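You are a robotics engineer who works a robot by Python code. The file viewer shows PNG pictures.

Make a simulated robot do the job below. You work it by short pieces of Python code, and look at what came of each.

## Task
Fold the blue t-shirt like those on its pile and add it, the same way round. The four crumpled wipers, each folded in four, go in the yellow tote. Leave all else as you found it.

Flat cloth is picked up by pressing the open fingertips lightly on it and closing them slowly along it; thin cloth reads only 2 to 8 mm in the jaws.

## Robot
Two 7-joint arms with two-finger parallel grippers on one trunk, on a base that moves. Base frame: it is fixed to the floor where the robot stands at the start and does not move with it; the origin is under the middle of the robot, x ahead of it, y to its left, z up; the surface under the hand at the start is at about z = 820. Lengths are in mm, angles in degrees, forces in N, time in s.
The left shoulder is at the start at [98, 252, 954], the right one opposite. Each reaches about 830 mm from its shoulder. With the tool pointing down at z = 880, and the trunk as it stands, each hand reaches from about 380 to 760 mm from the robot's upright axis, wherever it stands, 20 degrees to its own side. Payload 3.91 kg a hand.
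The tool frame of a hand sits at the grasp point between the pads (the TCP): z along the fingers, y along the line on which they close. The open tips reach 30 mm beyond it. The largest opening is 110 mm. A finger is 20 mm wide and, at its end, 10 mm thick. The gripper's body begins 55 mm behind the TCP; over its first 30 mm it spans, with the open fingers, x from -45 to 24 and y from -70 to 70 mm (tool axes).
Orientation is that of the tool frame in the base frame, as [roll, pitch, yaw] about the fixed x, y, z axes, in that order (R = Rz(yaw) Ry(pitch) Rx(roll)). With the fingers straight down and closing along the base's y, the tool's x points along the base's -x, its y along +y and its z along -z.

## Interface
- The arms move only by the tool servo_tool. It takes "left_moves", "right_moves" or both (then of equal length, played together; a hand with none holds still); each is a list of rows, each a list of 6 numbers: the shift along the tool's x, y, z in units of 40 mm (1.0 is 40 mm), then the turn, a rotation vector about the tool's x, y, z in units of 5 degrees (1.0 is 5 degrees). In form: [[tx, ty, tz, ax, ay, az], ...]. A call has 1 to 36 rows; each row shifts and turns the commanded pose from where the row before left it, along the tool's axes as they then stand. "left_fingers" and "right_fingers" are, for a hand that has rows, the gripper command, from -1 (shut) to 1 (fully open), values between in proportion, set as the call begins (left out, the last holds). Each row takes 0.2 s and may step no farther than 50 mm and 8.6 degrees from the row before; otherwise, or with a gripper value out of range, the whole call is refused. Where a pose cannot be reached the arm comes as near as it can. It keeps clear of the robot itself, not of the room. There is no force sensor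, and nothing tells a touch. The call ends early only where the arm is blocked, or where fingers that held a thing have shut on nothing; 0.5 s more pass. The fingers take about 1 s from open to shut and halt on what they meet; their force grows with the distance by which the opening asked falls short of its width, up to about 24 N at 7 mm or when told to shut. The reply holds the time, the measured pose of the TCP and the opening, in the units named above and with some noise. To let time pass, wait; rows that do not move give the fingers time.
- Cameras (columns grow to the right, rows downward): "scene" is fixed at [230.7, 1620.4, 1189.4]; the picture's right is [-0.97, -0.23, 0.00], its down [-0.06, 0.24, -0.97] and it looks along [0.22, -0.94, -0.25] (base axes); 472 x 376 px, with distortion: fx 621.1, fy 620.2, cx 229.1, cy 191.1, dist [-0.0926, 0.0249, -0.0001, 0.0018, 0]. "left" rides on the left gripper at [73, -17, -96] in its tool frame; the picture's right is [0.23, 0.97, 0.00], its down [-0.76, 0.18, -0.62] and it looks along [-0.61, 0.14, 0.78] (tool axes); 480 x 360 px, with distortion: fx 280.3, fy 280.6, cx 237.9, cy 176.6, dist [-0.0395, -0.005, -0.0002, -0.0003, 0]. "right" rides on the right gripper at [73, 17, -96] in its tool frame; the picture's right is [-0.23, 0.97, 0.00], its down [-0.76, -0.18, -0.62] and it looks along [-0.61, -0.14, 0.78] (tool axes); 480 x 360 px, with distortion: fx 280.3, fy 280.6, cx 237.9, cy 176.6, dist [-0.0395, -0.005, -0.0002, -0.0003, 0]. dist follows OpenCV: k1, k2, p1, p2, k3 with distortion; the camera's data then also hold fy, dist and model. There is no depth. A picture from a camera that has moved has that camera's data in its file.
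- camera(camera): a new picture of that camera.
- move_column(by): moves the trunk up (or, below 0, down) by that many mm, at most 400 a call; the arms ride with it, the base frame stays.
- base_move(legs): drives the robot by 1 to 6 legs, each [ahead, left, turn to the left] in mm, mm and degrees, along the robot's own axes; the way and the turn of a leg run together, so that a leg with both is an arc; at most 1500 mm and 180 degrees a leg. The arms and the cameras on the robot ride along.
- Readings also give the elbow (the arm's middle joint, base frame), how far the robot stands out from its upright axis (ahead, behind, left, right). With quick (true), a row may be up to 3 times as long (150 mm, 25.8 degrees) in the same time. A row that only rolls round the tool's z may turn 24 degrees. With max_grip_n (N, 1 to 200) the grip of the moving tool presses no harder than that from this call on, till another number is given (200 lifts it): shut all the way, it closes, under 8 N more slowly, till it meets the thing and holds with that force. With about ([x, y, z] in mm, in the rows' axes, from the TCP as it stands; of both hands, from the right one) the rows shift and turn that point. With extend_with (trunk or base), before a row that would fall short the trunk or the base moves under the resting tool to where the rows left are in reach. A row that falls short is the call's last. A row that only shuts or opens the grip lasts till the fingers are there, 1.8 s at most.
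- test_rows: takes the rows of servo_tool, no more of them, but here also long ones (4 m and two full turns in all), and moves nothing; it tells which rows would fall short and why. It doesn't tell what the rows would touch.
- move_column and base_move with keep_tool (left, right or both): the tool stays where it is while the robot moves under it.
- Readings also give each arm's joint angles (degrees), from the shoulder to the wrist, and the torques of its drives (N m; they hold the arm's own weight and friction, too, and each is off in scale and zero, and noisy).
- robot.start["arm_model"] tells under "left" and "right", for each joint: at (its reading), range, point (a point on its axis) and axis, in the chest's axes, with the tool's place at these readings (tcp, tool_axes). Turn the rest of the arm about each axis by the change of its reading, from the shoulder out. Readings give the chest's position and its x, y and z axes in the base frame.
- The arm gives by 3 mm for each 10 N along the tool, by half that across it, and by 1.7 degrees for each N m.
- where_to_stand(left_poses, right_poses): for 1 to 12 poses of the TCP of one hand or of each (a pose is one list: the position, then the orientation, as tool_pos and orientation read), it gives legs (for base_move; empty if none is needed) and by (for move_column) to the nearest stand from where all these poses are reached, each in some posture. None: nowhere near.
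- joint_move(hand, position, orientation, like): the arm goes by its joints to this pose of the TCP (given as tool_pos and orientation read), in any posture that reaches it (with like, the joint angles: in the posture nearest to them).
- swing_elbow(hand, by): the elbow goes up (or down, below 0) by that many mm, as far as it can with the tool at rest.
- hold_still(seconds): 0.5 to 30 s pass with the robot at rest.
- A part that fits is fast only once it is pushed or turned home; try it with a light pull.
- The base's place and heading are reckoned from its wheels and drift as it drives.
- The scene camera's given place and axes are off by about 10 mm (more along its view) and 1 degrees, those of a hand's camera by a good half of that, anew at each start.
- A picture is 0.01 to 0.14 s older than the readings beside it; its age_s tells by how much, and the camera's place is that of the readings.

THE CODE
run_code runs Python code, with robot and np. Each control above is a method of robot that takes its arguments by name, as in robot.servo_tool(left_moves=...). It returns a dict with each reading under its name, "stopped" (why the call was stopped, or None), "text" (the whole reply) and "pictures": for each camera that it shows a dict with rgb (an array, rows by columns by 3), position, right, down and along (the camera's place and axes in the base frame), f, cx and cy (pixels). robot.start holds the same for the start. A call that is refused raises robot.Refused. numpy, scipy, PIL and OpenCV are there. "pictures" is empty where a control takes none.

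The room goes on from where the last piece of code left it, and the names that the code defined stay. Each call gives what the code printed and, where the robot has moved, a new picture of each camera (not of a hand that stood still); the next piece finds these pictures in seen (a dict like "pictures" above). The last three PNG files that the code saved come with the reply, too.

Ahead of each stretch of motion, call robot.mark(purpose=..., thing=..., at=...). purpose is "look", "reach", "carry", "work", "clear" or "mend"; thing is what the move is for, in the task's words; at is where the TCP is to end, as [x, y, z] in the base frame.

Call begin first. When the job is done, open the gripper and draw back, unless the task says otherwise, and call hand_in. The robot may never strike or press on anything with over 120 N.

Request:
begin()

```text
The code runs in /workdir/runs/start0.
t: 0.0
left_tool_pos: [293.6, 437.5, 1071.8]
left_orientation: [179.5, 0.0, 179.6]
left_grip_width: 110.1
left_joint angles: [69.1, 135.5, -2.9, 112.0, 139.6, -102.7, 13.1]
left_joint torques: [2.55, 9.02, 4.3, -4.84, 0.17, -0.08, 0.22]
left_elbow: [1.9, 485.9, 1173.0]
right_tool_pos: [424.7, 86.4, 1053.4]
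right_orientation: [179.6, 0.4, -179.9]
right_grip_width: 110.1
right_joint angles: [161.5, -3.7, -78.4, 73.0, -60.0, 106.3, -95.5]
right_joint torques: [14.52, 5.3, 8.42, -3.7, 0.03, -0.09, 0.15]
right_elbow: [371.1, -201.1, 1140.1]
trunk travel left (down, up): [-213.0, 301.0]
robot x, y, heading: [-3.1, 0.2, -0.3]
stands out: [470.0, 320.0, 560.0, 310.0]
chest position: [82.1, 0.2, 966.6]
chest axes: [[0.7857, 0.0, -0.6186], [0.0, 1.0, 0.0], [0.6186, 0.0, 0.7857]]
at 0 s; pictures: scene, right, left
```

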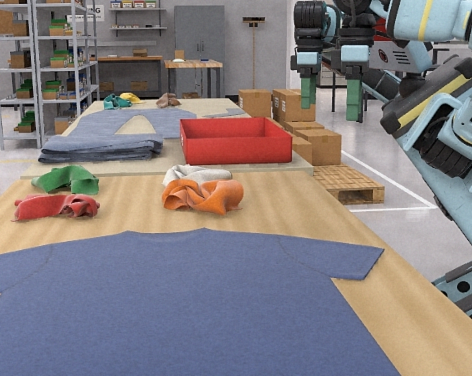

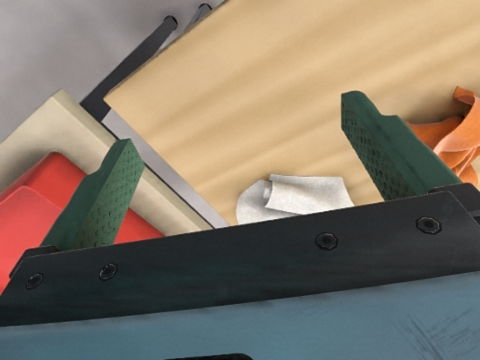

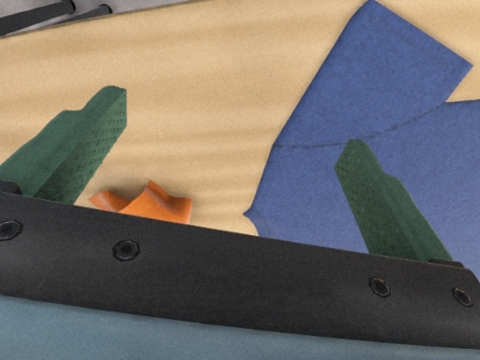

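```python
import cv2, json
from PIL import Image
st=robot.start
print(st.keys())
for k,v in st.items():
    if k not in('pictures',): print(k, v)
for c,p in st['pictures'].items():
    print(c,{k:v for k,v in p.items() if k!='rgb'})
def save(p,name,s=3):
    im=Image.fromarray(p['rgb'] if isinstance(p,dict) else p); im=im.resize((int(im.width*s),int(im.height*s)),Image.LANCZOS); im.save(name)
save(st['pictures']['scene'],'scene.png',3)
```

```text
dict_keys(['stopped', 'text', 't', 'left_tool_pos', 'left_orientation', 'left_grip_width', 'left_joint angles', 'left_joint torques', 'left_elbow', 'right_tool_pos', 'right_orientation', 'right_grip_width', 'right_joint angles', 'right_joint torques', 'right_elbow', 'trunk travel left (down, up)', 'robot x, y, heading', 'stands out', 'chest position', 'chest axes', 'pictures', 'arm_model'])
stopped None
text t: 0.0
left_tool_pos: [293.6, 437.5, 1071.8]
left_orientation: [179.5, 0.0, 179.6]
left_grip_width: 110.1
left_joint angles: [69.1, 135.5, -2.9, 112.0, 139.6, -102.7, 13.1]
left_joint torques: [2.55, 9.02, 4.3, -4.84, 0.17, -0.08, 0.22]
left_elbow: [1.9, 485.9, 1173.0]
right_tool_pos: [424.7, 86.4, 1053.4]
right_orientation: [179.6, 0.4, -179.9]
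right_grip_width: 110.1
right_joint angles: [161.5, -3.7, -78.4, 73.0, -60.0, 106.3, -95.5]
right_joint torques: [14.52, 5.3, 8.42, -3.7, 0.03, -0.09, 0.15]
right_elbow: [371.1, -201.1, 1140.1]
trunk travel left (down, up): [-213.0, 301.0]
robot x, y, heading: [-3.1, 0.2, -0.3]
stands out: [470.0, 320.0, 560.0, 310.0]
chest position: [82.1, 0.2, 966.6]
chest axes: [[0.7857, 0.0, -0.6186], [0.0, 1.0, 0.0], [0.6186, 0.0, 0.7857]]
t 0.0
left_tool_pos [293.6, 437.5, 1071.8]
left_orientation [179.5, 0.0, 179.6]
left_grip_width 110.1
left_joint angles [69.1, 135.5, -2.9, 112.0, 139.6, -102.7, 13.1]
left_joint torques [2.55, 9.02, 4.3, -4.84, 0.17, -0.08, 0.22]
left_elbow [1.9, 485.9, 1173.0]
right_tool_pos [424.7, 86.4, 1053.4]
right_orientation [179.6, 0.4, -179.9]
right_grip_width 110.1
right_joint angles [161.5, -3.7, -78.4, 73.0, -60.0, 106.3, -95.5]
right_joint torques [14.52, 5.3, 8.42, -3.7, 0.03, -0.09, 0.15]
right_elbow [371.1, -201.1, 1140.1]
trunk travel left (down, up) [-213.0, 301.0]
robot x, y, heading [-3.1, 0.2, -0.3]
stands out [470.0, 320.0, 560.0, 310.0]
chest position [82.1, 0.2, 966.6]
chest axes [[0.7857, 0.0, -0.6186], [0.0, 1.0, 0.0], [0.6186, 0.0, 0.7857]]
arm_model {'left': {'at': [69.05, 135.51, -2.88, 111.99, 139.6, -102.67, 13.1], 'range': [[-66.0, 170.0], [-23.0, 147.0], [-147.0, 147.0], [2.0, 144.0], [-164.0, 164.0], [-115.0, 115.0], [-172.0, 172.0]], 'point': [[20.0, 182.0, 0.0], [20.0, 252.0, 0.0], [-46.5, 322.0, 25.5], [-190.0, 486.3, 112.5], [-144.1, 483.7, 204.4], [-16.5, 435.8, 362.7], [17.5, 436.2, 319.5]], 'axis': [[0.0, -1.0, 0.0], [0.3575, 0.0, 0.9339], [0.6662, -0.7008, -0.255], [0.6357, 0.7125, -0.2971], [-0.611, 0.2292, -0.7578], [-0.1783, -0.9724, -0.1504], [-0.6185, -0.0081, 0.7857]], 'slides': [False, False, False, False, False, False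, False], 'tcp': [101.0, 437.3, 213.4], 'tool_axes': [[-0.7858, 0.0066, -0.6185], [0.0002, 0.9999, 0.0104], [0.6185, 0.0081, -0.7857]]}, 'right': {'at': [161.45, -3.68, -78.37, 73.03, -60.03, 106.3, -95.45], 'range': [[-66.0, 170.0], [-23.0, 147.0], [-147.0, 147.0], [2.0, 144.0], [-164.0, 164.0], [-115.0, 115.0], [-172.0, 172.0]], 'point': [[20.0, -182.0, 0.0], [20.0, -252.0, 0.0], [51.7, -245.6, 94.5], [119.3, -201.3, 315.0], [119.5, -114.3, 369.7], [96.7, 84.9, 428.3], [131.1, 85.3, 385.3]], 'axis': [[0.0, -1.0, 0.0], [0.9481, 0.0, -0.3181], [0.3175, 0.0641, 0.9461], [-0.9245, -0.2011, 0.3238], [-0.1092, 0.9536, 0.2805], [-0.7783, 0.0936, -0.6209], [0.6242, 0.007, -0.7813]], 'slides': [False, False, False, False, False, False, False], 'tcp': [215.3, 86.2, 279.8], 'tool_axes': [[-0.7813, -0.0014, -0.6242], [-0.0055, 1.0, 0.0046], [0.6242, 0.007, -0.7813]]}}
scene {'position': array([ 230.7, 1620.4, 1189.4]), 'right': array([-0.9742, -0.2255,  0.    ]), 'down': array([-0.0553,  0.2388, -0.9695]), 'along': array([ 0.2186, -0.9445, -0.2451]), 'f': 621.1, 'cx': 229.1, 'cy': 191.1, 'fy': 620.2, 'dist': array([-0.0926,  0.0249, -0.0001,  0.0018,  0.    ]), 'model': 'radial', 'age_s': 0.02}
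right {'position': array([ 351.3,  102.6, 1149.9]), 'right': array([0.2264, 0.974 , 0.0077]), 'down': array([ 0.7585, -0.1811,  0.626 ]), 'along': array([ 0.6111, -0.1359, -0.7799]), 'f': 280.3, 'cx': 237.9, 'cy': 176.6, 'fy': 280.6, 'dist': array([-0.0395, -0.005 , -0.0002, -0.0003,  0.    ]), 'model': 'radial', 'age_s': 0.026}
left {'position': array([ 220.2,  420.9, 1169. ]), 'right': array([-0.2203,  0.9754,  0.0078]), 'down': array([0.764 , 0.1676, 0.623 ]), 'along': array([ 0.6064,  0.1432, -0.7822]), 'f': 280.3, 'cx': 237.9, 'cy': 176.6, 'fy': 280.6, 'dist': array([-0.0395, -0.005 , -0.0002, -0.0003,  0.    ]), 'model': 'radial', 'age_s': 0.042}
at 0 s; pictures: scene.png
```

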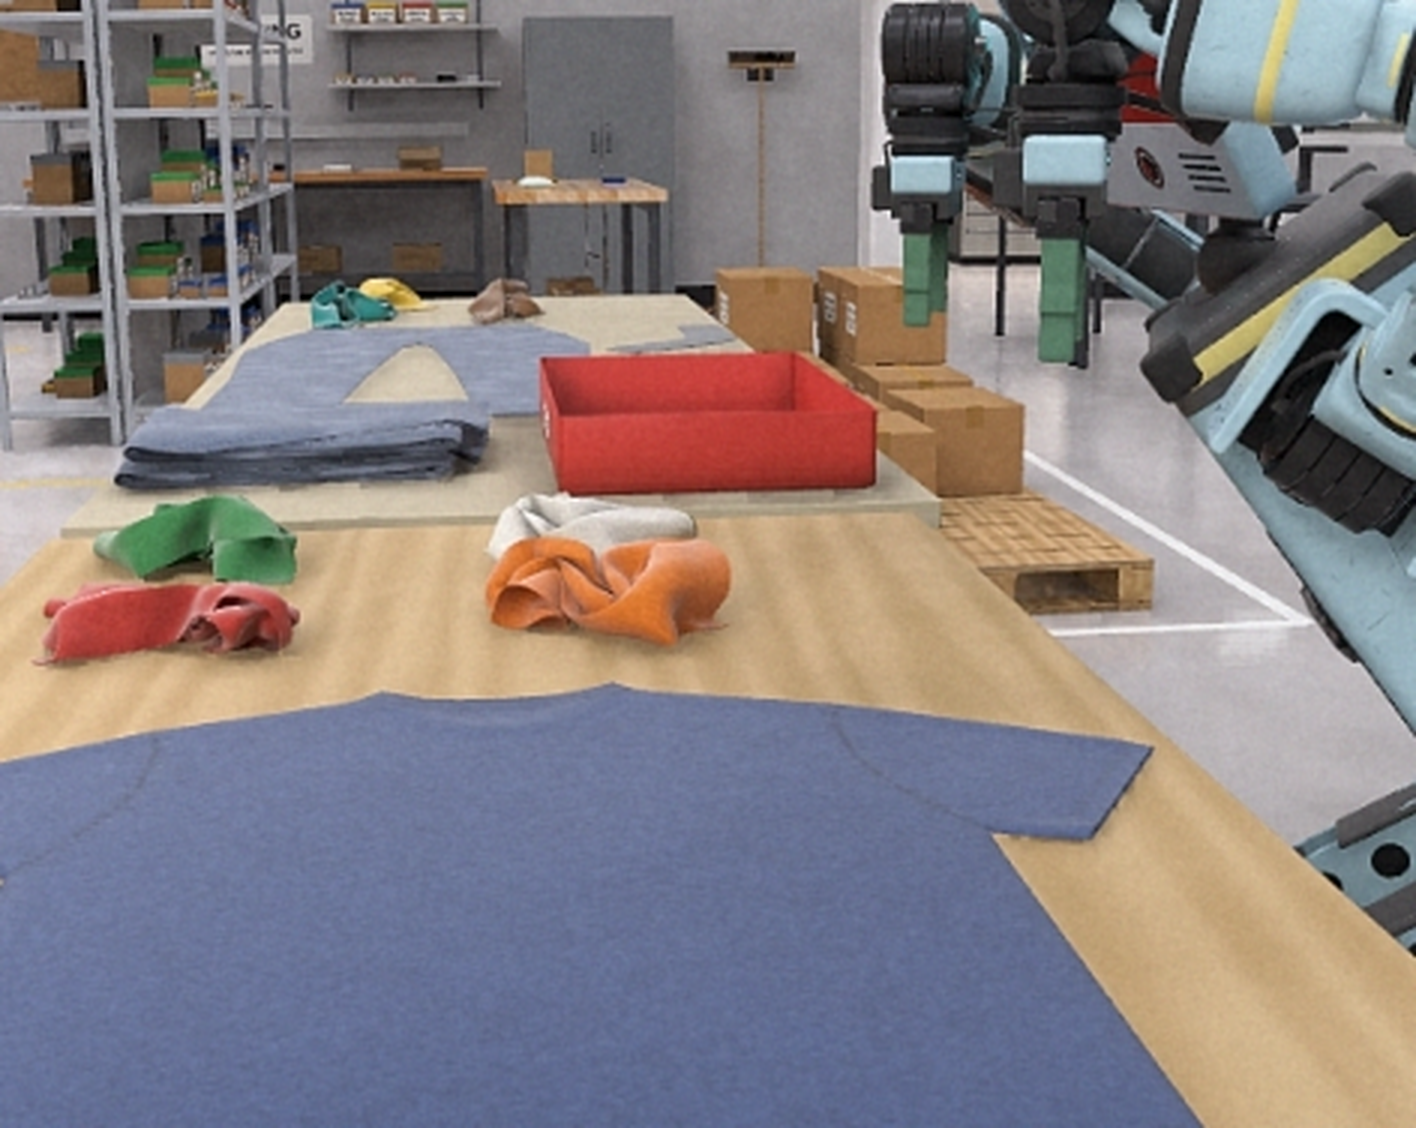

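```python
from scipy.spatial.transform import Rotation as Rot
from PIL import ImageDraw
def KD(p):
    return np.array([[p['f'],0,p['cx']],[0,p.get('fy',p['f']),p['cy']],[0,0,1.]]), np.array(p['dist'],float)
def Rcam(p):
    R=np.array([p['right'],p['down'],p['along']],float)
    U,S,Vt=np.linalg.svd(R); return U@Vt
def ray(p,uv):
    K,D=KD(p); uv=np.array(uv,float).reshape(-1,1,2)
    n=cv2.undistortPoints(uv,K,D).reshape(-1,2)
    d=np.c_[n,np.ones(len(n))]@Rcam(p)
    return d/np.linalg.norm(d,axis=1)[:,None]
def unp(p,uv,z=820):
    d=ray(p,uv); o=np.array(p['position'],float)
    t=(z-o[2])/d[:,2]
    return (o+d*t[:,None]).squeeze()
def proj(p,P):
    K,D=KD(p); P=np.array(P,float).reshape(-1,3)
    c=(P-np.array(p['position']))@Rcam(p).T
    zz=np.where(c[:,2]>1e-6,c[:,2],np.nan)
    x=c[:,0]/zz;y=c[:,1]/zz;r2=x*x+y*y
    r2=np.where(r2<1.6,r2,np.nan)
    k=1+D[0]*r2+D[1]*r2*r2
    xd=x*k+2*D[2]*x*y+D[3]*(r2+2*x*x); yd=y*k+D[2]*(r2+2*y*y)+2*D[3]*x*y
    return np.c_[K[0,0]*xd+K[0,2],K[1,1]*yd+K[1,2]]
def tri(obs):
    A=np.zeros((3,3));b=np.zeros(3)
    for p,uv in obs:
        d=ray(p,uv)[0];o=np.array(p['position']);M=np.eye(3)-np.outer(d,d);A+=M;b+=M@o
    P=np.linalg.solve(A,b)
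    return P,[np.round(proj(p,P)[0]-uv,1) for p,uv in obs]
def top(p,xr,yr,z=820,s=1.0,grid=100,name=None,pts=None):
    # picture: up = +x, left = +y
    xs=np.arange(xr[1],xr[0],-1/s);ys=np.arange(yr[1],yr[0],-1/s)
    X,Y=np.meshgrid(xs,ys,indexing='ij')
    uv=proj(p,np.c_[X.ravel(),Y.ravel(),np.full(X.size,z)])
    uv=np.nan_to_num(uv,nan=-10)
    im=cv2.remap(p['rgb'],uv[:,0].reshape(X.shape).astype('f4'),uv[:,1].reshape(X.shape).astype('f4'),cv2.INTER_CUBIC)
    if grid:
        I=Image.fromarray(im);d=ImageDraw.Draw(I,'RGBA')
        for x in range(int(np.ceil(xr[0]/grid))*grid,int(xr[1])+1,grid):
            v=(xr[1]-x)*s; d.line([(0,v),(I.width,v)],fill=(255,255,255,70)); d.text((2,v+1),str(x),fill=(255,255,0,255))
        for y in range(int(np.ceil(yr[0]/grid))*grid,int(yr[1])+1,grid):
            u=(yr[1]-y)*s; d.line([(u,0),(u,I.height)],fill=(255,255,255,70)); d.text((u+2,I.height-12),str(y),fill=(255,255,0,255))
        if pts is not None:
            for q in pts:
                u=(yr[1]-q[1])*s;v=(xr[1]-q[0])*s; d.ellipse([u-3,v-3,u+3,v+3],outline=(255,0,255,255))
        im=np.array(I)
    if name: Image.fromarray(im).save(name)
    return im
P0=st['pictures']
a=top(P0['scene'],(0,1200),(-400,1200),s=0.7,name='t_scene.png')
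b=top(P0['left'],(0,1200),(-400,1200),s=0.7,name='t_left.png')
c=top(P0['right'],(0,1200),(-400,1200),s=0.7,name='t_right.png')
```

```text
at 0 s; pictures: t_scene.png, t_left.png, t_right.png
```

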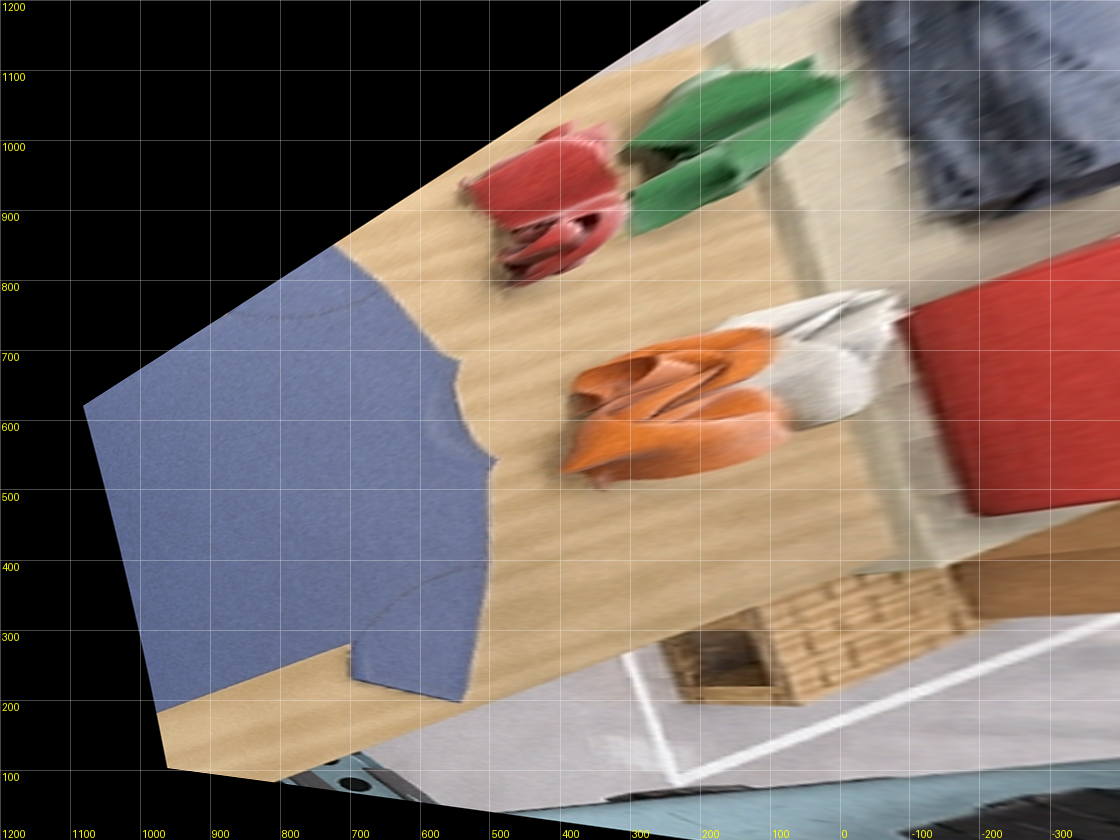

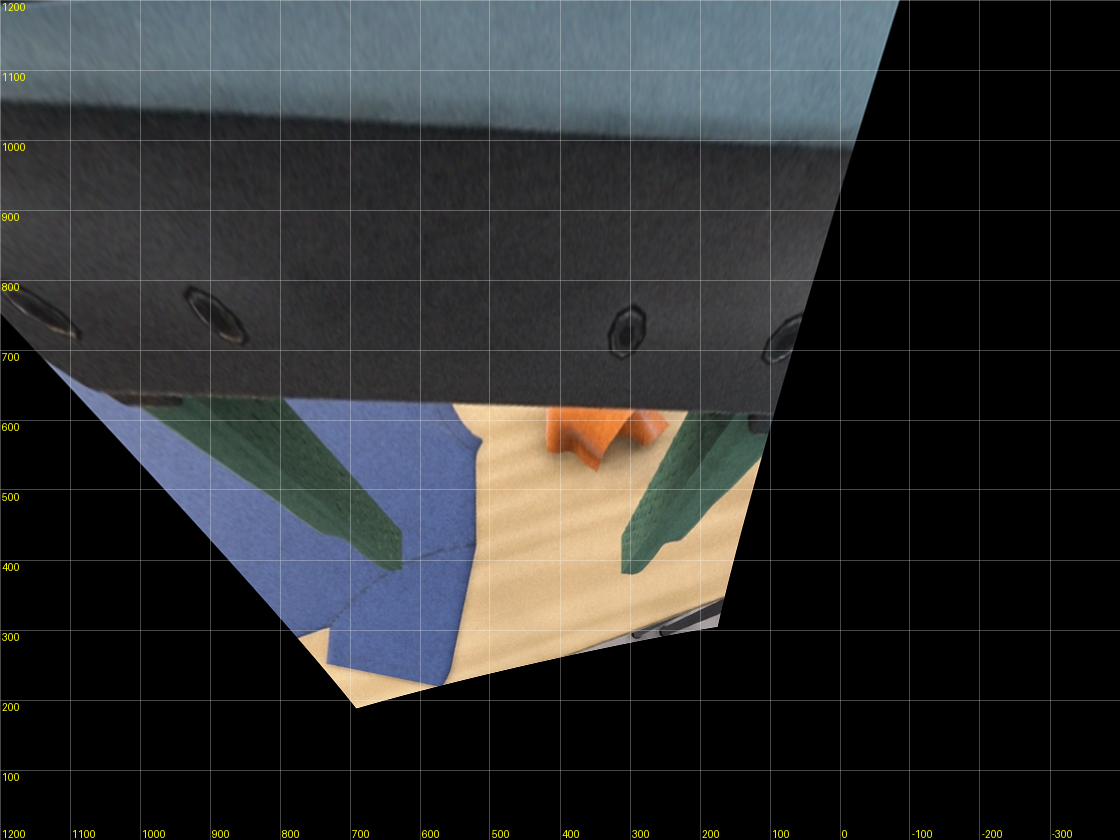

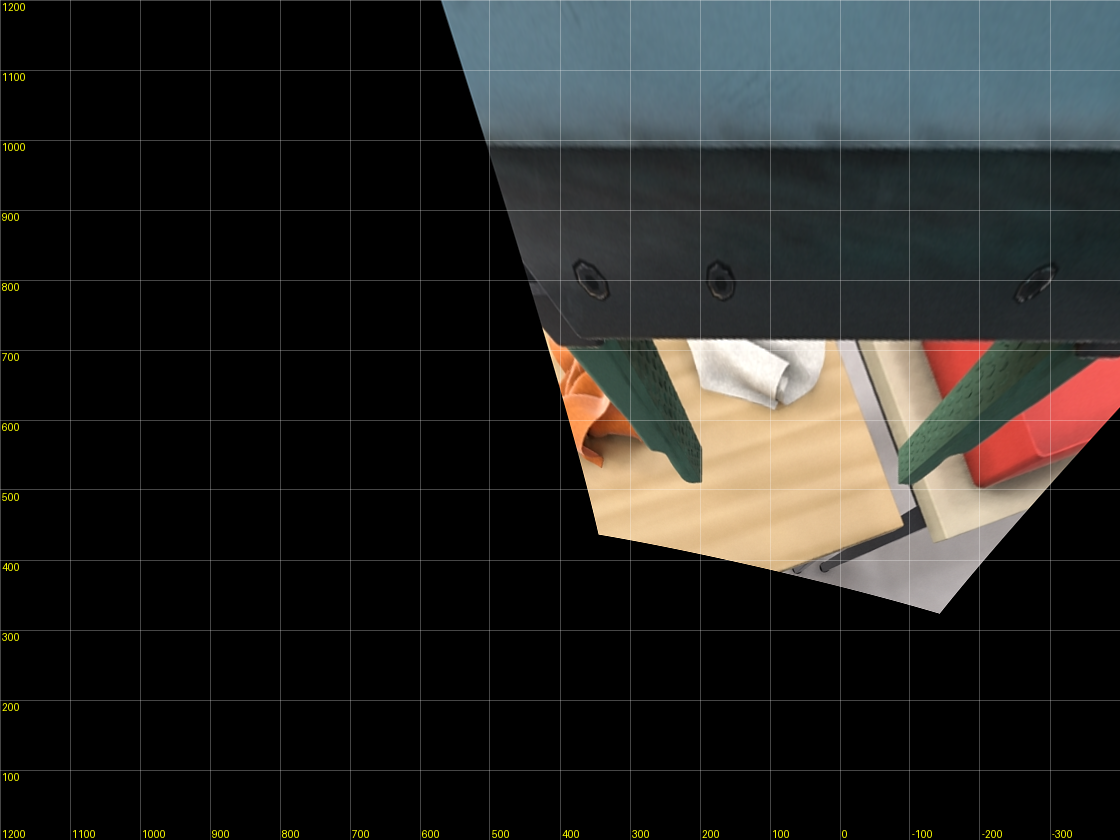

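```python
from scipy.spatial.transform import Slerp
def Rof(o): return Rot.from_euler('xyz',o,degrees=True).as_matrix()
def Eul(R): return Rot.from_matrix(R).as_euler('xyz',degrees=True)
RD=Rof([180,0,180])
def Rz(a): return Rot.from_euler('z',a,degrees=True).as_matrix()
def Ry(a): return Rot.from_euler('y',a,degrees=True).as_matrix()
def Rx(a): return Rot.from_euler('x',a,degrees=True).as_matrix()
def tool(yaw=0,tilt=0,roll=0):
    # yaw: heading of the camera's look; tilt: fingers lean forward (along yaw); roll: fingers lean to the left of it
    return Rz(yaw)@Ry(-tilt)@Rx(roll)@RD
S={'r':st}
def upd(r):
    S['r']=r; return r
def pose(h):
    r=S['r']; return np.array(r[h+'_tool_pos'],float),Rof(r[h+'_orientation'])
def rows_from(p0,R0,poses):
    rows=[]
    for p,R in poses:
        d=R0.T@(np.array(p)-p0)/40; a=Rot.from_matrix(R0.T@R).as_rotvec(degrees=True)/5
        rows.append([float(x) for x in np.r_[d,a]]); p0,R0=np.array(p,float),R
    return rows
def seg(p0,R0,p1,R1,n):
    sl=Slerp([0,1],Rot.from_matrix([R0,R1]))
    return [(np.array(p0)+(np.array(p1)-np.array(p0))*(i/n),sl(i/n).as_matrix()) for i in range(1,n+1)]
def nsteps(p0,R0,p1,R1,v=45,w=8):
    return max(1,int(np.ceil(np.linalg.norm(np.array(p1)-p0)/v)),int(np.ceil(Rot.from_matrix(R0.T@R1).magnitude()*180/np.pi/w)))
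def brief(r):
    for k in ['stopped','t','left_tool_pos','left_orientation','left_grip_width','left_joint angles','right_tool_pos','right_orientation','right_grip_width','right_joint angles','robot x, y, heading','stands out','chest position','trunk travel left (down, up)']:
        if k in r: print(k,r[k],end=' | ')
    print()
p0,R0=pose('left')
for tgt,R1 in [([200,560,1400],tool(75,20)),([250,560,1350],tool(75,22)),([250,600,1400],tool(70,22))]:
    n=nsteps(p0,R0,tgt,R1)
    r=robot.test_rows(left_moves=rows_from(p0,R0,seg(p0,R0,tgt,R1,n)))
    print(r['text'])
import inspect
print([m for m in dir(robot) if not m.startswith('_')])
```

```text
left hand would fall short: row 5, 6, 7, 8, 9, 10 (row 5: joint 2, 6 at its end (1 is at the shoulder); short by 36.0 mm and 7.0 degrees; the last pose is in reach with the trunk moved by 150.0 mm; with extend_with the robot looks for a place from which the rows are in reach)
left hand would fall short: row 6, 7, 8, 9, 10 (row 6: joint 2, 6 at its end (1 is at the shoulder); short by 17.0 mm and 4.0 degrees; the last pose is in reach with the trunk moved by 100.0 mm; with extend_with the robot looks for a place from which the rows are in reach)
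left hand would fall short: row 5, 6, 7, 8, 9, 10 (row 5: joint 2, 6 at its end (1 is at the shoulder); short by 14.0 mm and 2.0 degrees; the last pose is in reach with the trunk moved by 150.0 mm; with extend_with the robot looks for a place from which the rows are in reach)
['Refused', 'start']
at 0 s; pictures: scene
```

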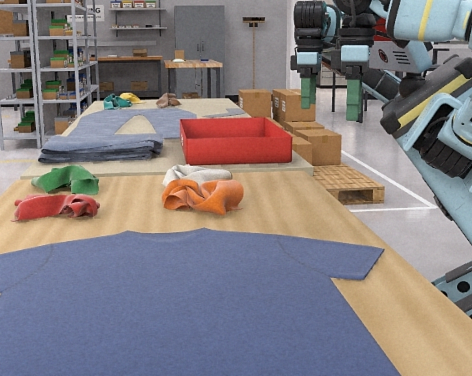

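```python
AM=st['arm_model']
def _rot(ax,a):
    x,y,z=ax;c=np.cos(a);s=np.sin(a);C=1-c
    return np.array([[c+x*x*C,x*y*C-z*s,x*z*C+y*s],[y*x*C+z*s,c+y*y*C,y*z*C-x*s],[z*x*C-y*s,z*y*C+x*s,c+z*z*C]])
MOD={}
for h in('left','right'):
    m=AM[h]; ax=np.array(m['axis']);ax/=np.linalg.norm(ax,axis=1)[:,None]
    U,_,Vt=np.linalg.svd(np.array(m['tool_axes']).T)
    MOD[h]=dict(at=np.array(m['at']),rng=np.array(m['range']),pt=np.array(m['point']),ax=ax,tcp=np.array(m['tcp']),R=U@Vt)
def fkc(h,q):
    m=MOD[h];R=np.eye(3);t=np.zeros(3);pts=[];axs=[]
    for i in range(7):
        pts.append(R@m['pt'][i]+t);axs.append(R@m['ax'][i])
        Ri=_rot(m['ax'][i],np.radians(q[i]-m['at'][i]));ti=m['pt'][i]-Ri@m['pt'][i]
        t=R@ti+t;R=R@Ri
    return R@m['tcp']+t,R@m['R'],np.array(pts),np.array(axs)
def chest(r=None):
    r=r or S['r']; U,_,Vt=np.linalg.svd(np.array(r['chest axes']).T); return np.array(r['chest position']),U@Vt
def fk(h,q,ch=None):
    c,Rc=ch or chest();p,R,pts,axs=fkc(h,q); return Rc@p+c,Rc@R,pts@Rc.T+c
def ik(h,p,R,q0,ch=None,it=60,mar=3,null=0.0):
    c,Rc=ch or chest();pt=Rc.T@(np.array(p)-c);Rt=Rc.T@R;q=np.array(q0,float);m=MOD[h]
    lo=m['rng'][:,0]+mar;hi=m['rng'][:,1]-mar;mid=(lo+hi)/2
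    for k in range(it):
        pp,RR,pts,axs=fkc(h,q)
        e=np.r_[pt-pp,200*Rot.from_matrix(Rt@RR.T).as_rotvec()]
        if np.linalg.norm(e)<0.3: break
        J=np.vstack([np.cross(axs,pp-pts).T,200*axs.T])
        w=np.ones(7)
        for _ in range(3):
            Jw=J*w;dq=w*(Jw.T@np.linalg.solve(Jw@Jw.T+100*np.eye(6),e))
            bad=((q<=lo+1e-6)&(dq<0))|((q>=hi-1e-6)&(dq>0))
            if not bad.any():break
            w[bad]=0
        dq=np.degrees(dq);dq*=min(1,15/max(1e-9,np.abs(dq).max()))
        q=np.clip(q+dq,lo,hi)
    pp,RR,_,_=fkc(h,q)
    return q,np.linalg.norm(pt-pp),np.degrees(Rot.from_matrix(Rt@RR.T).magnitude())
for h in('left','right'):
    p,R,pts=fk(h,st[h+'_joint angles']);print(p.round(1),Eul(R).round(1));print(pts.round(0))
for poses in ([[200,560,1400]+list(Eul(tool(75,20)))],[[900,440,850]+list(Eul(tool(20,0)))],[[900,440,850]+list(Eul(tool(20,40)))]):
    print(robot.where_to_stand(left_poses=[[float(x) for x in q] for q in poses])['text'])
```

```text
[ 293.3  437.6 1071.8] [179.5  -0.  179.6]
[[  98.  182.  954.]
 [  98.  252.  954.]
 [  61.  322. 1015.]
 [   2.  487. 1172.]
 [  95.  484. 1216.]
 [ 293.  436. 1262.]
 [ 293.  436. 1207.]]
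[ 424.3   86.5 1053.4] [ 179.6    0.4 -179.9]
[[  98. -182.  954.]
 [  98. -252.  954.]
 [ 181. -245. 1009.]
 [ 371. -201. 1141.]
 [ 405. -114. 1183.]
 [ 423.   85. 1243.]
 [ 423.   86. 1188.]]
legs: []
by: 200.0
legs: [[150.0, 150.0, 0.0], [0.0, 0.0, -60.0]]
by: 100.0
legs: [[150.0, 0.0, 0.0], [0.0, 0.0, -15.0]]
by: 0.0
at 0 s; pictures: scene
```

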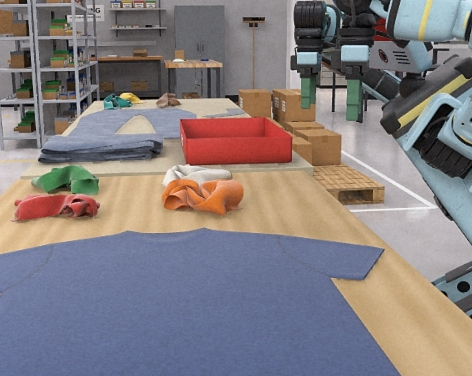

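```python
robot.mark(purpose="look",thing="the pile of t-shirts and the yellow tote",at=[293,437,1272])
r=upd(robot.move_column(by=200)); brief(r); print(r['chest axes'])
pl,Rl=pose('left');pr,Rr=pose('right')
tl,Rtl=[230,600,1400],tool(75,22); tr,Rtr=[430,130,1350],tool(30,3)
n=max(nsteps(pl,Rl,tl,Rtl),nsteps(pr,Rr,tr,Rtr))
L=rows_from(pl,Rl,seg(pl,Rl,tl,Rtl,n));Rr_=rows_from(pr,Rr,seg(pr,Rr,tr,Rtr,n))
print(robot.test_rows(left_moves=L,right_moves=Rr_)['text'])
```

```text
stopped None | t 3.0 | left_tool_pos [293.6, 437.7, 1270.9] | left_orientation [179.5, -0.1, 179.4] | left_grip_width 110.1 | left_joint angles [45.6, 125.4, 11.2, 107.0, 133.7, -108.1, 20.6] | right_tool_pos [425.2, 86.5, 1252.6] | right_orientation [179.7, 0.3, -179.9] | right_grip_width 110.1 | right_joint angles [141.1, -7.7, -69.0, 63.8, -73.0, 115.2, -100.0] | robot x, y, heading [-3.1, 0.2, -0.3] | stands out [470.0, 280.0, 600.0, 310.0] | chest position [42.5, 0.1, 1159.8] | trunk travel left (down, up) [-413.0, 101.0] | 
[[0.9032, -0.0001, -0.4292], [0.0, 1.0, -0.0001], [0.4292, 0.0, 0.9032]]
right hand would fall short: row 5, 6, 7, 8, 9, 10 (row 5: the arm would meet the robot's body; short by 11.0 mm and 3.0 degrees; no clear posture reaches the last pose from here; it does with the base 0.0 mm ahead and 100.0 to the left; it does with the tool turned by [29.0, -8.0, 1.0] degrees about the base axes; with extend_with the robot looks for a place from which the rows are in reach)
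at 3 s; pictures: scene, right, left
```

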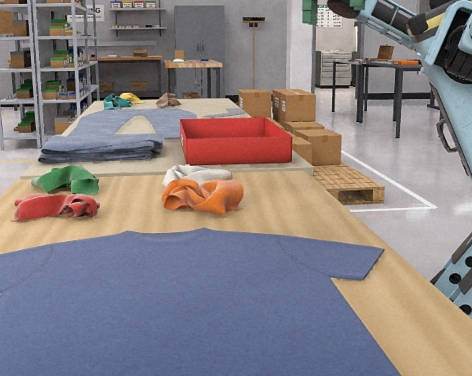

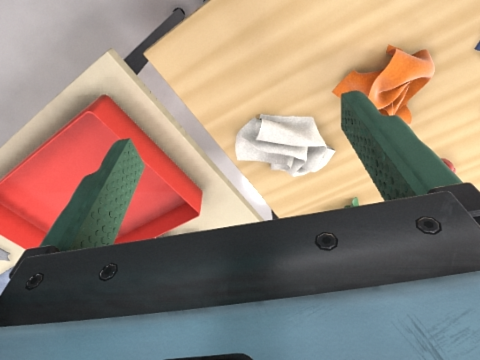

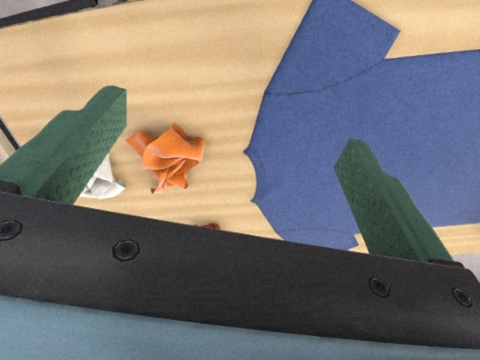

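```python
P1=dict(seen)
tr,Rtr=[450,-150,1280],tool(20,5)
n=max(nsteps(pl,Rl,tl,Rtl),nsteps(pr,Rr,tr,Rtr))
L=rows_from(pl,Rl,seg(pl,Rl,tl,Rtl,n));Rr_=rows_from(pr,Rr,seg(pr,Rr,tr,Rtr,n))
t=robot.test_rows(left_moves=L,right_moves=Rr_)['text'];print(t)
if 'short' not in t or 'no row' in t.lower():
    robot.mark(purpose="look",thing="the pile of t-shirts and the yellow tote",at=tl)
    r=upd(robot.servo_tool(left_moves=L,right_moves=Rr_)); brief(r)
```

```text
every row is in reach
stopped None | t 5.5 | left_tool_pos [228.7, 599.5, 1400.5] | left_orientation [-179.9, 22.0, -104.5] | left_grip_width 110.1 | left_joint angles [51.8, 143.7, -6.8, 79.3, 117.6, -108.3, 53.4] | right_tool_pos [449.3, -150.6, 1280.1] | right_orientation [179.7, 5.1, -160.1] | right_grip_width 110.1 | right_joint angles [150.0, 30.9, -81.3, 88.6, -62.1, 111.4, -134.1] | robot x, y, heading [-3.1, 0.1, -0.3] | stands out [490.0, 290.0, 640.0, 470.0] | chest position [42.3, -0.2, 1158.9] | trunk travel left (down, up) [-413.0, 101.0] |
at 5 s; pictures: scene, right, left
```

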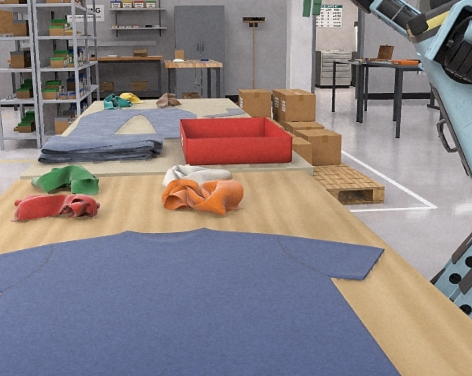

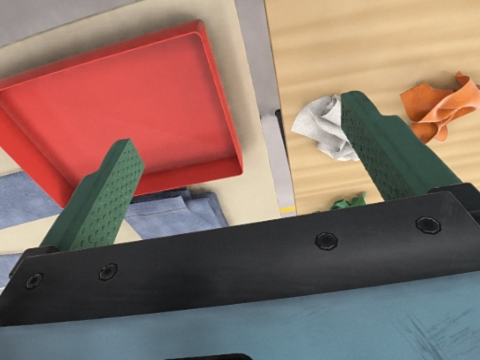

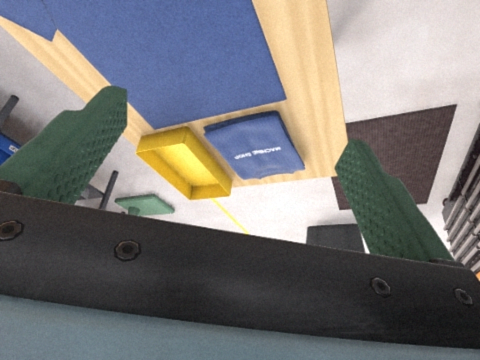

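```python
P2=dict(seen)
save(np.ascontiguousarray(P2['left']['rgb'][::-1,::-1]),'l.png',3)
a=top(P2['left'],(-500,1000),(600,2000),s=0.8,name='t_left.png')
a=top(P1['left'],(0,1200),(-200,1400),s=0.8,name='t_left1.png')
```

```text
at 5 s; pictures: l.png, t_left.png, t_left1.png
```

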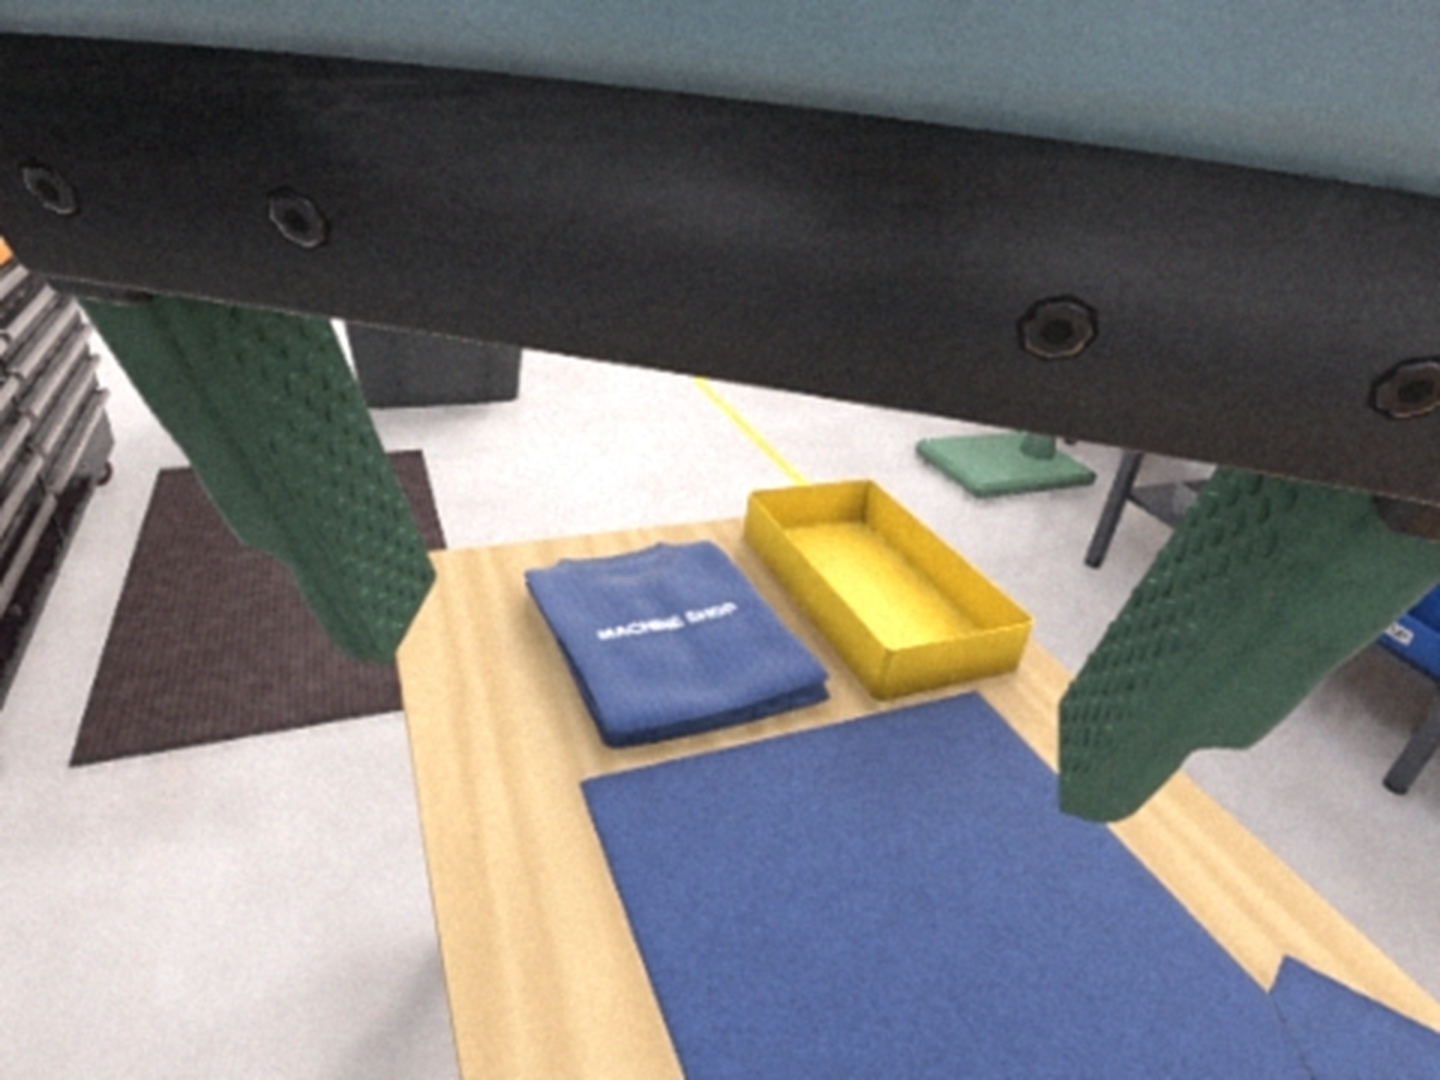

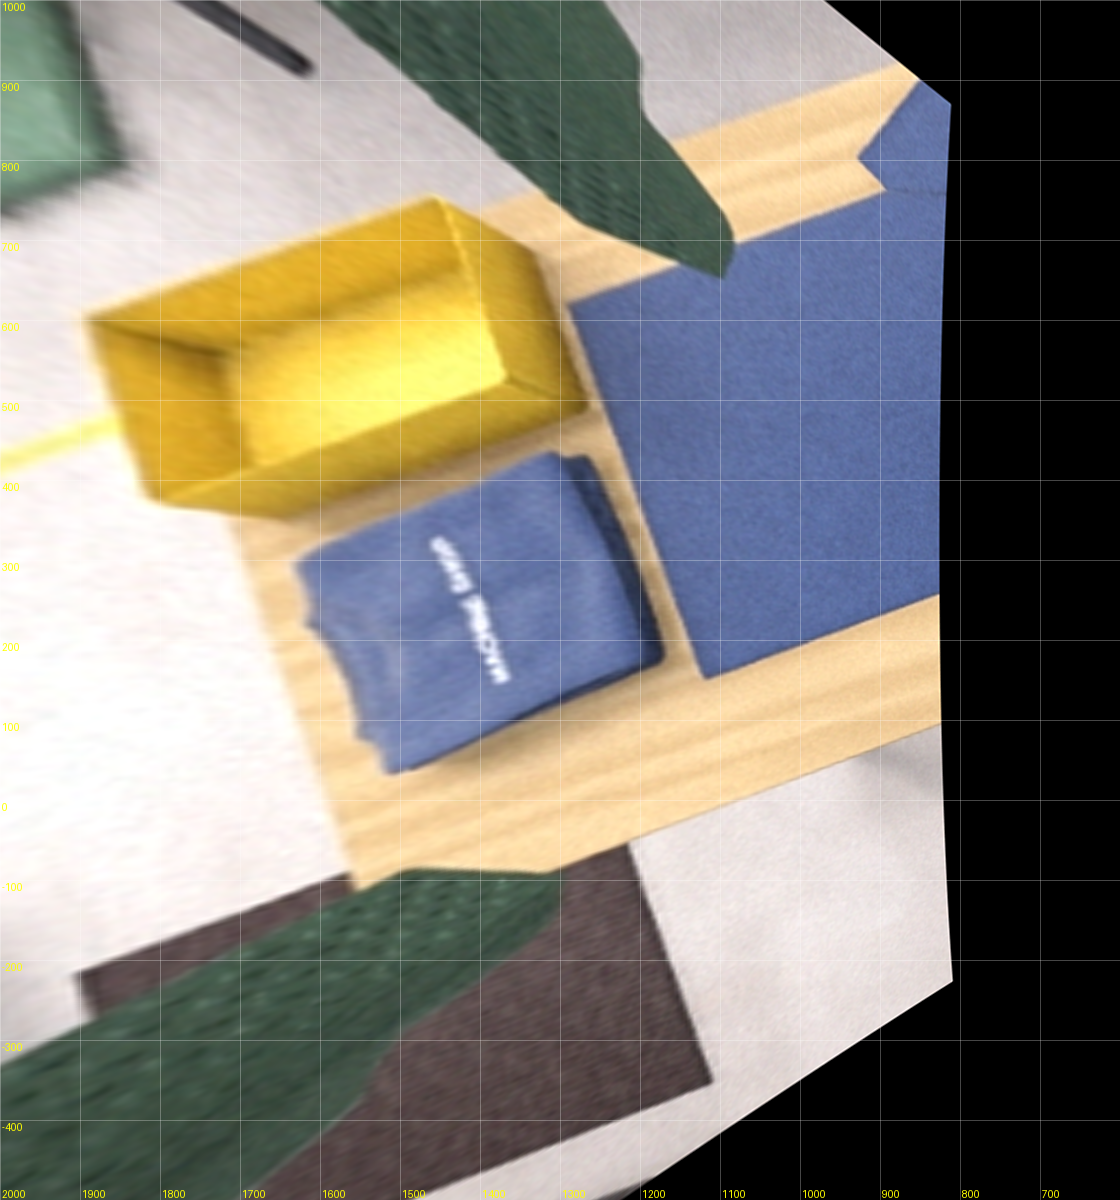

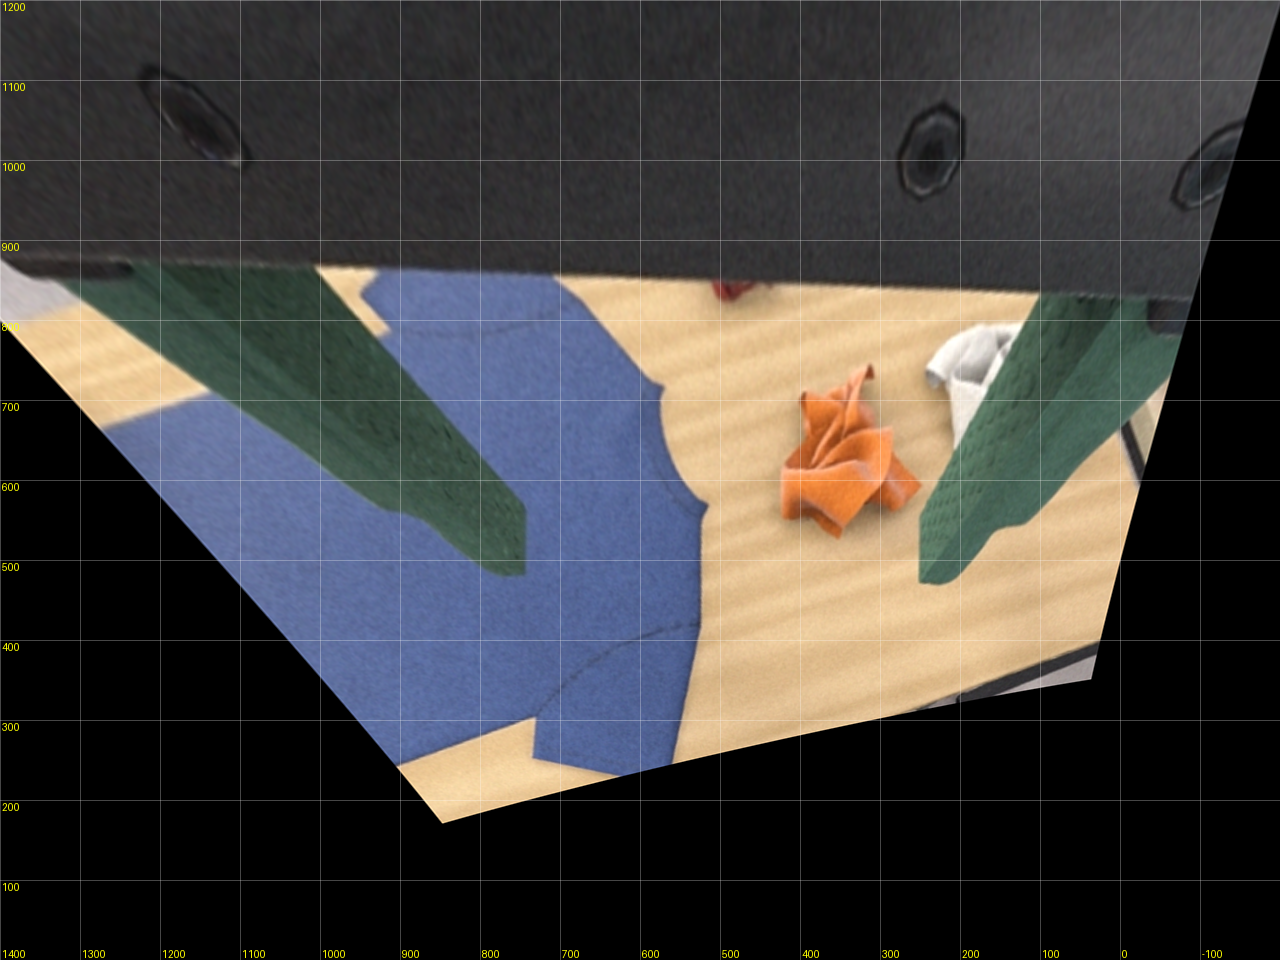

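```python
import time
def onplane(p,uv,nrm,d):
    r_=ray(p,uv);o=np.array(p['position']);t=(d-o@nrm)/(r_@nrm);return o+r_*t[:,None]
print('trunk front start',onplane(P0['scene'],[(472,245),(430,190),(392,135),(381,118),(432,283),(472,262),(472,320)],np.array([0,1.,0]),80).round(0))
print('trunk front +200',onplane(P1['scene'],[(472,200),(437,130),(415,60),(432,283),(472,262)],np.array([0,1.,0]),80).round(0))
def lp(x,y): return (479-x/3+0.33,359-y/3+0.33)
th=np.radians(20);nn=np.array([np.cos(th),np.sin(th)]);tt=np.array([-np.sin(th),np.cos(th)])
def UV(P): P=np.array(P);return np.stack([P[...,:2]@nn,P[...,:2]@tt],-1)
for nm,q in dict(cartleg1=(1095,565),cartleg2=(1397,792),fan1=(975,497),fan2=(1095,480),fan3=(915,447),blk1=(372,407),blk2=(518,400),rack1=(103,482),rack2=(10,680),mat1=(72,765),mat2=(160,468)).items():
    print(nm,UV(unp(P2['left'],lp(*q),0)).round(0))
save(P0['left'],'a.png',3);save(P1['left'],'b.png',3);save(P0['right'],'c.png',3)
```

```text
trunk front start [[-31.  80. 687.]
 [ 81.  80. 821.]
 [181.  80. 954.]
 [209.  80. 994.]
 [ 57.  80. 578.]
 [-35.  80. 642.]
 [-51.  80. 485.]]
trunk front +200 [[ -20.   80.  802.]
 [  76.   80.  970.]
 [ 138.   80. 1135.]
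 [  57.   80.  578.]
 [ -35.   80.  642.]]
cartleg1 [2749. 2247.]
cartleg2 [2709. 1082.]
fan1 [2644. 2831.]
fan2 [3330. 2851.]
fan3 [2687. 3344.]
blk1 [ 375. 4258.]
blk2 [1026. 4233.]
rack1 [-573. 3684.]
rack2 [-574. 2520.]
mat1 [-363. 2151.]
mat2 [-401. 3767.]
at 5 s; pictures: a.png, b.png, c.png
```

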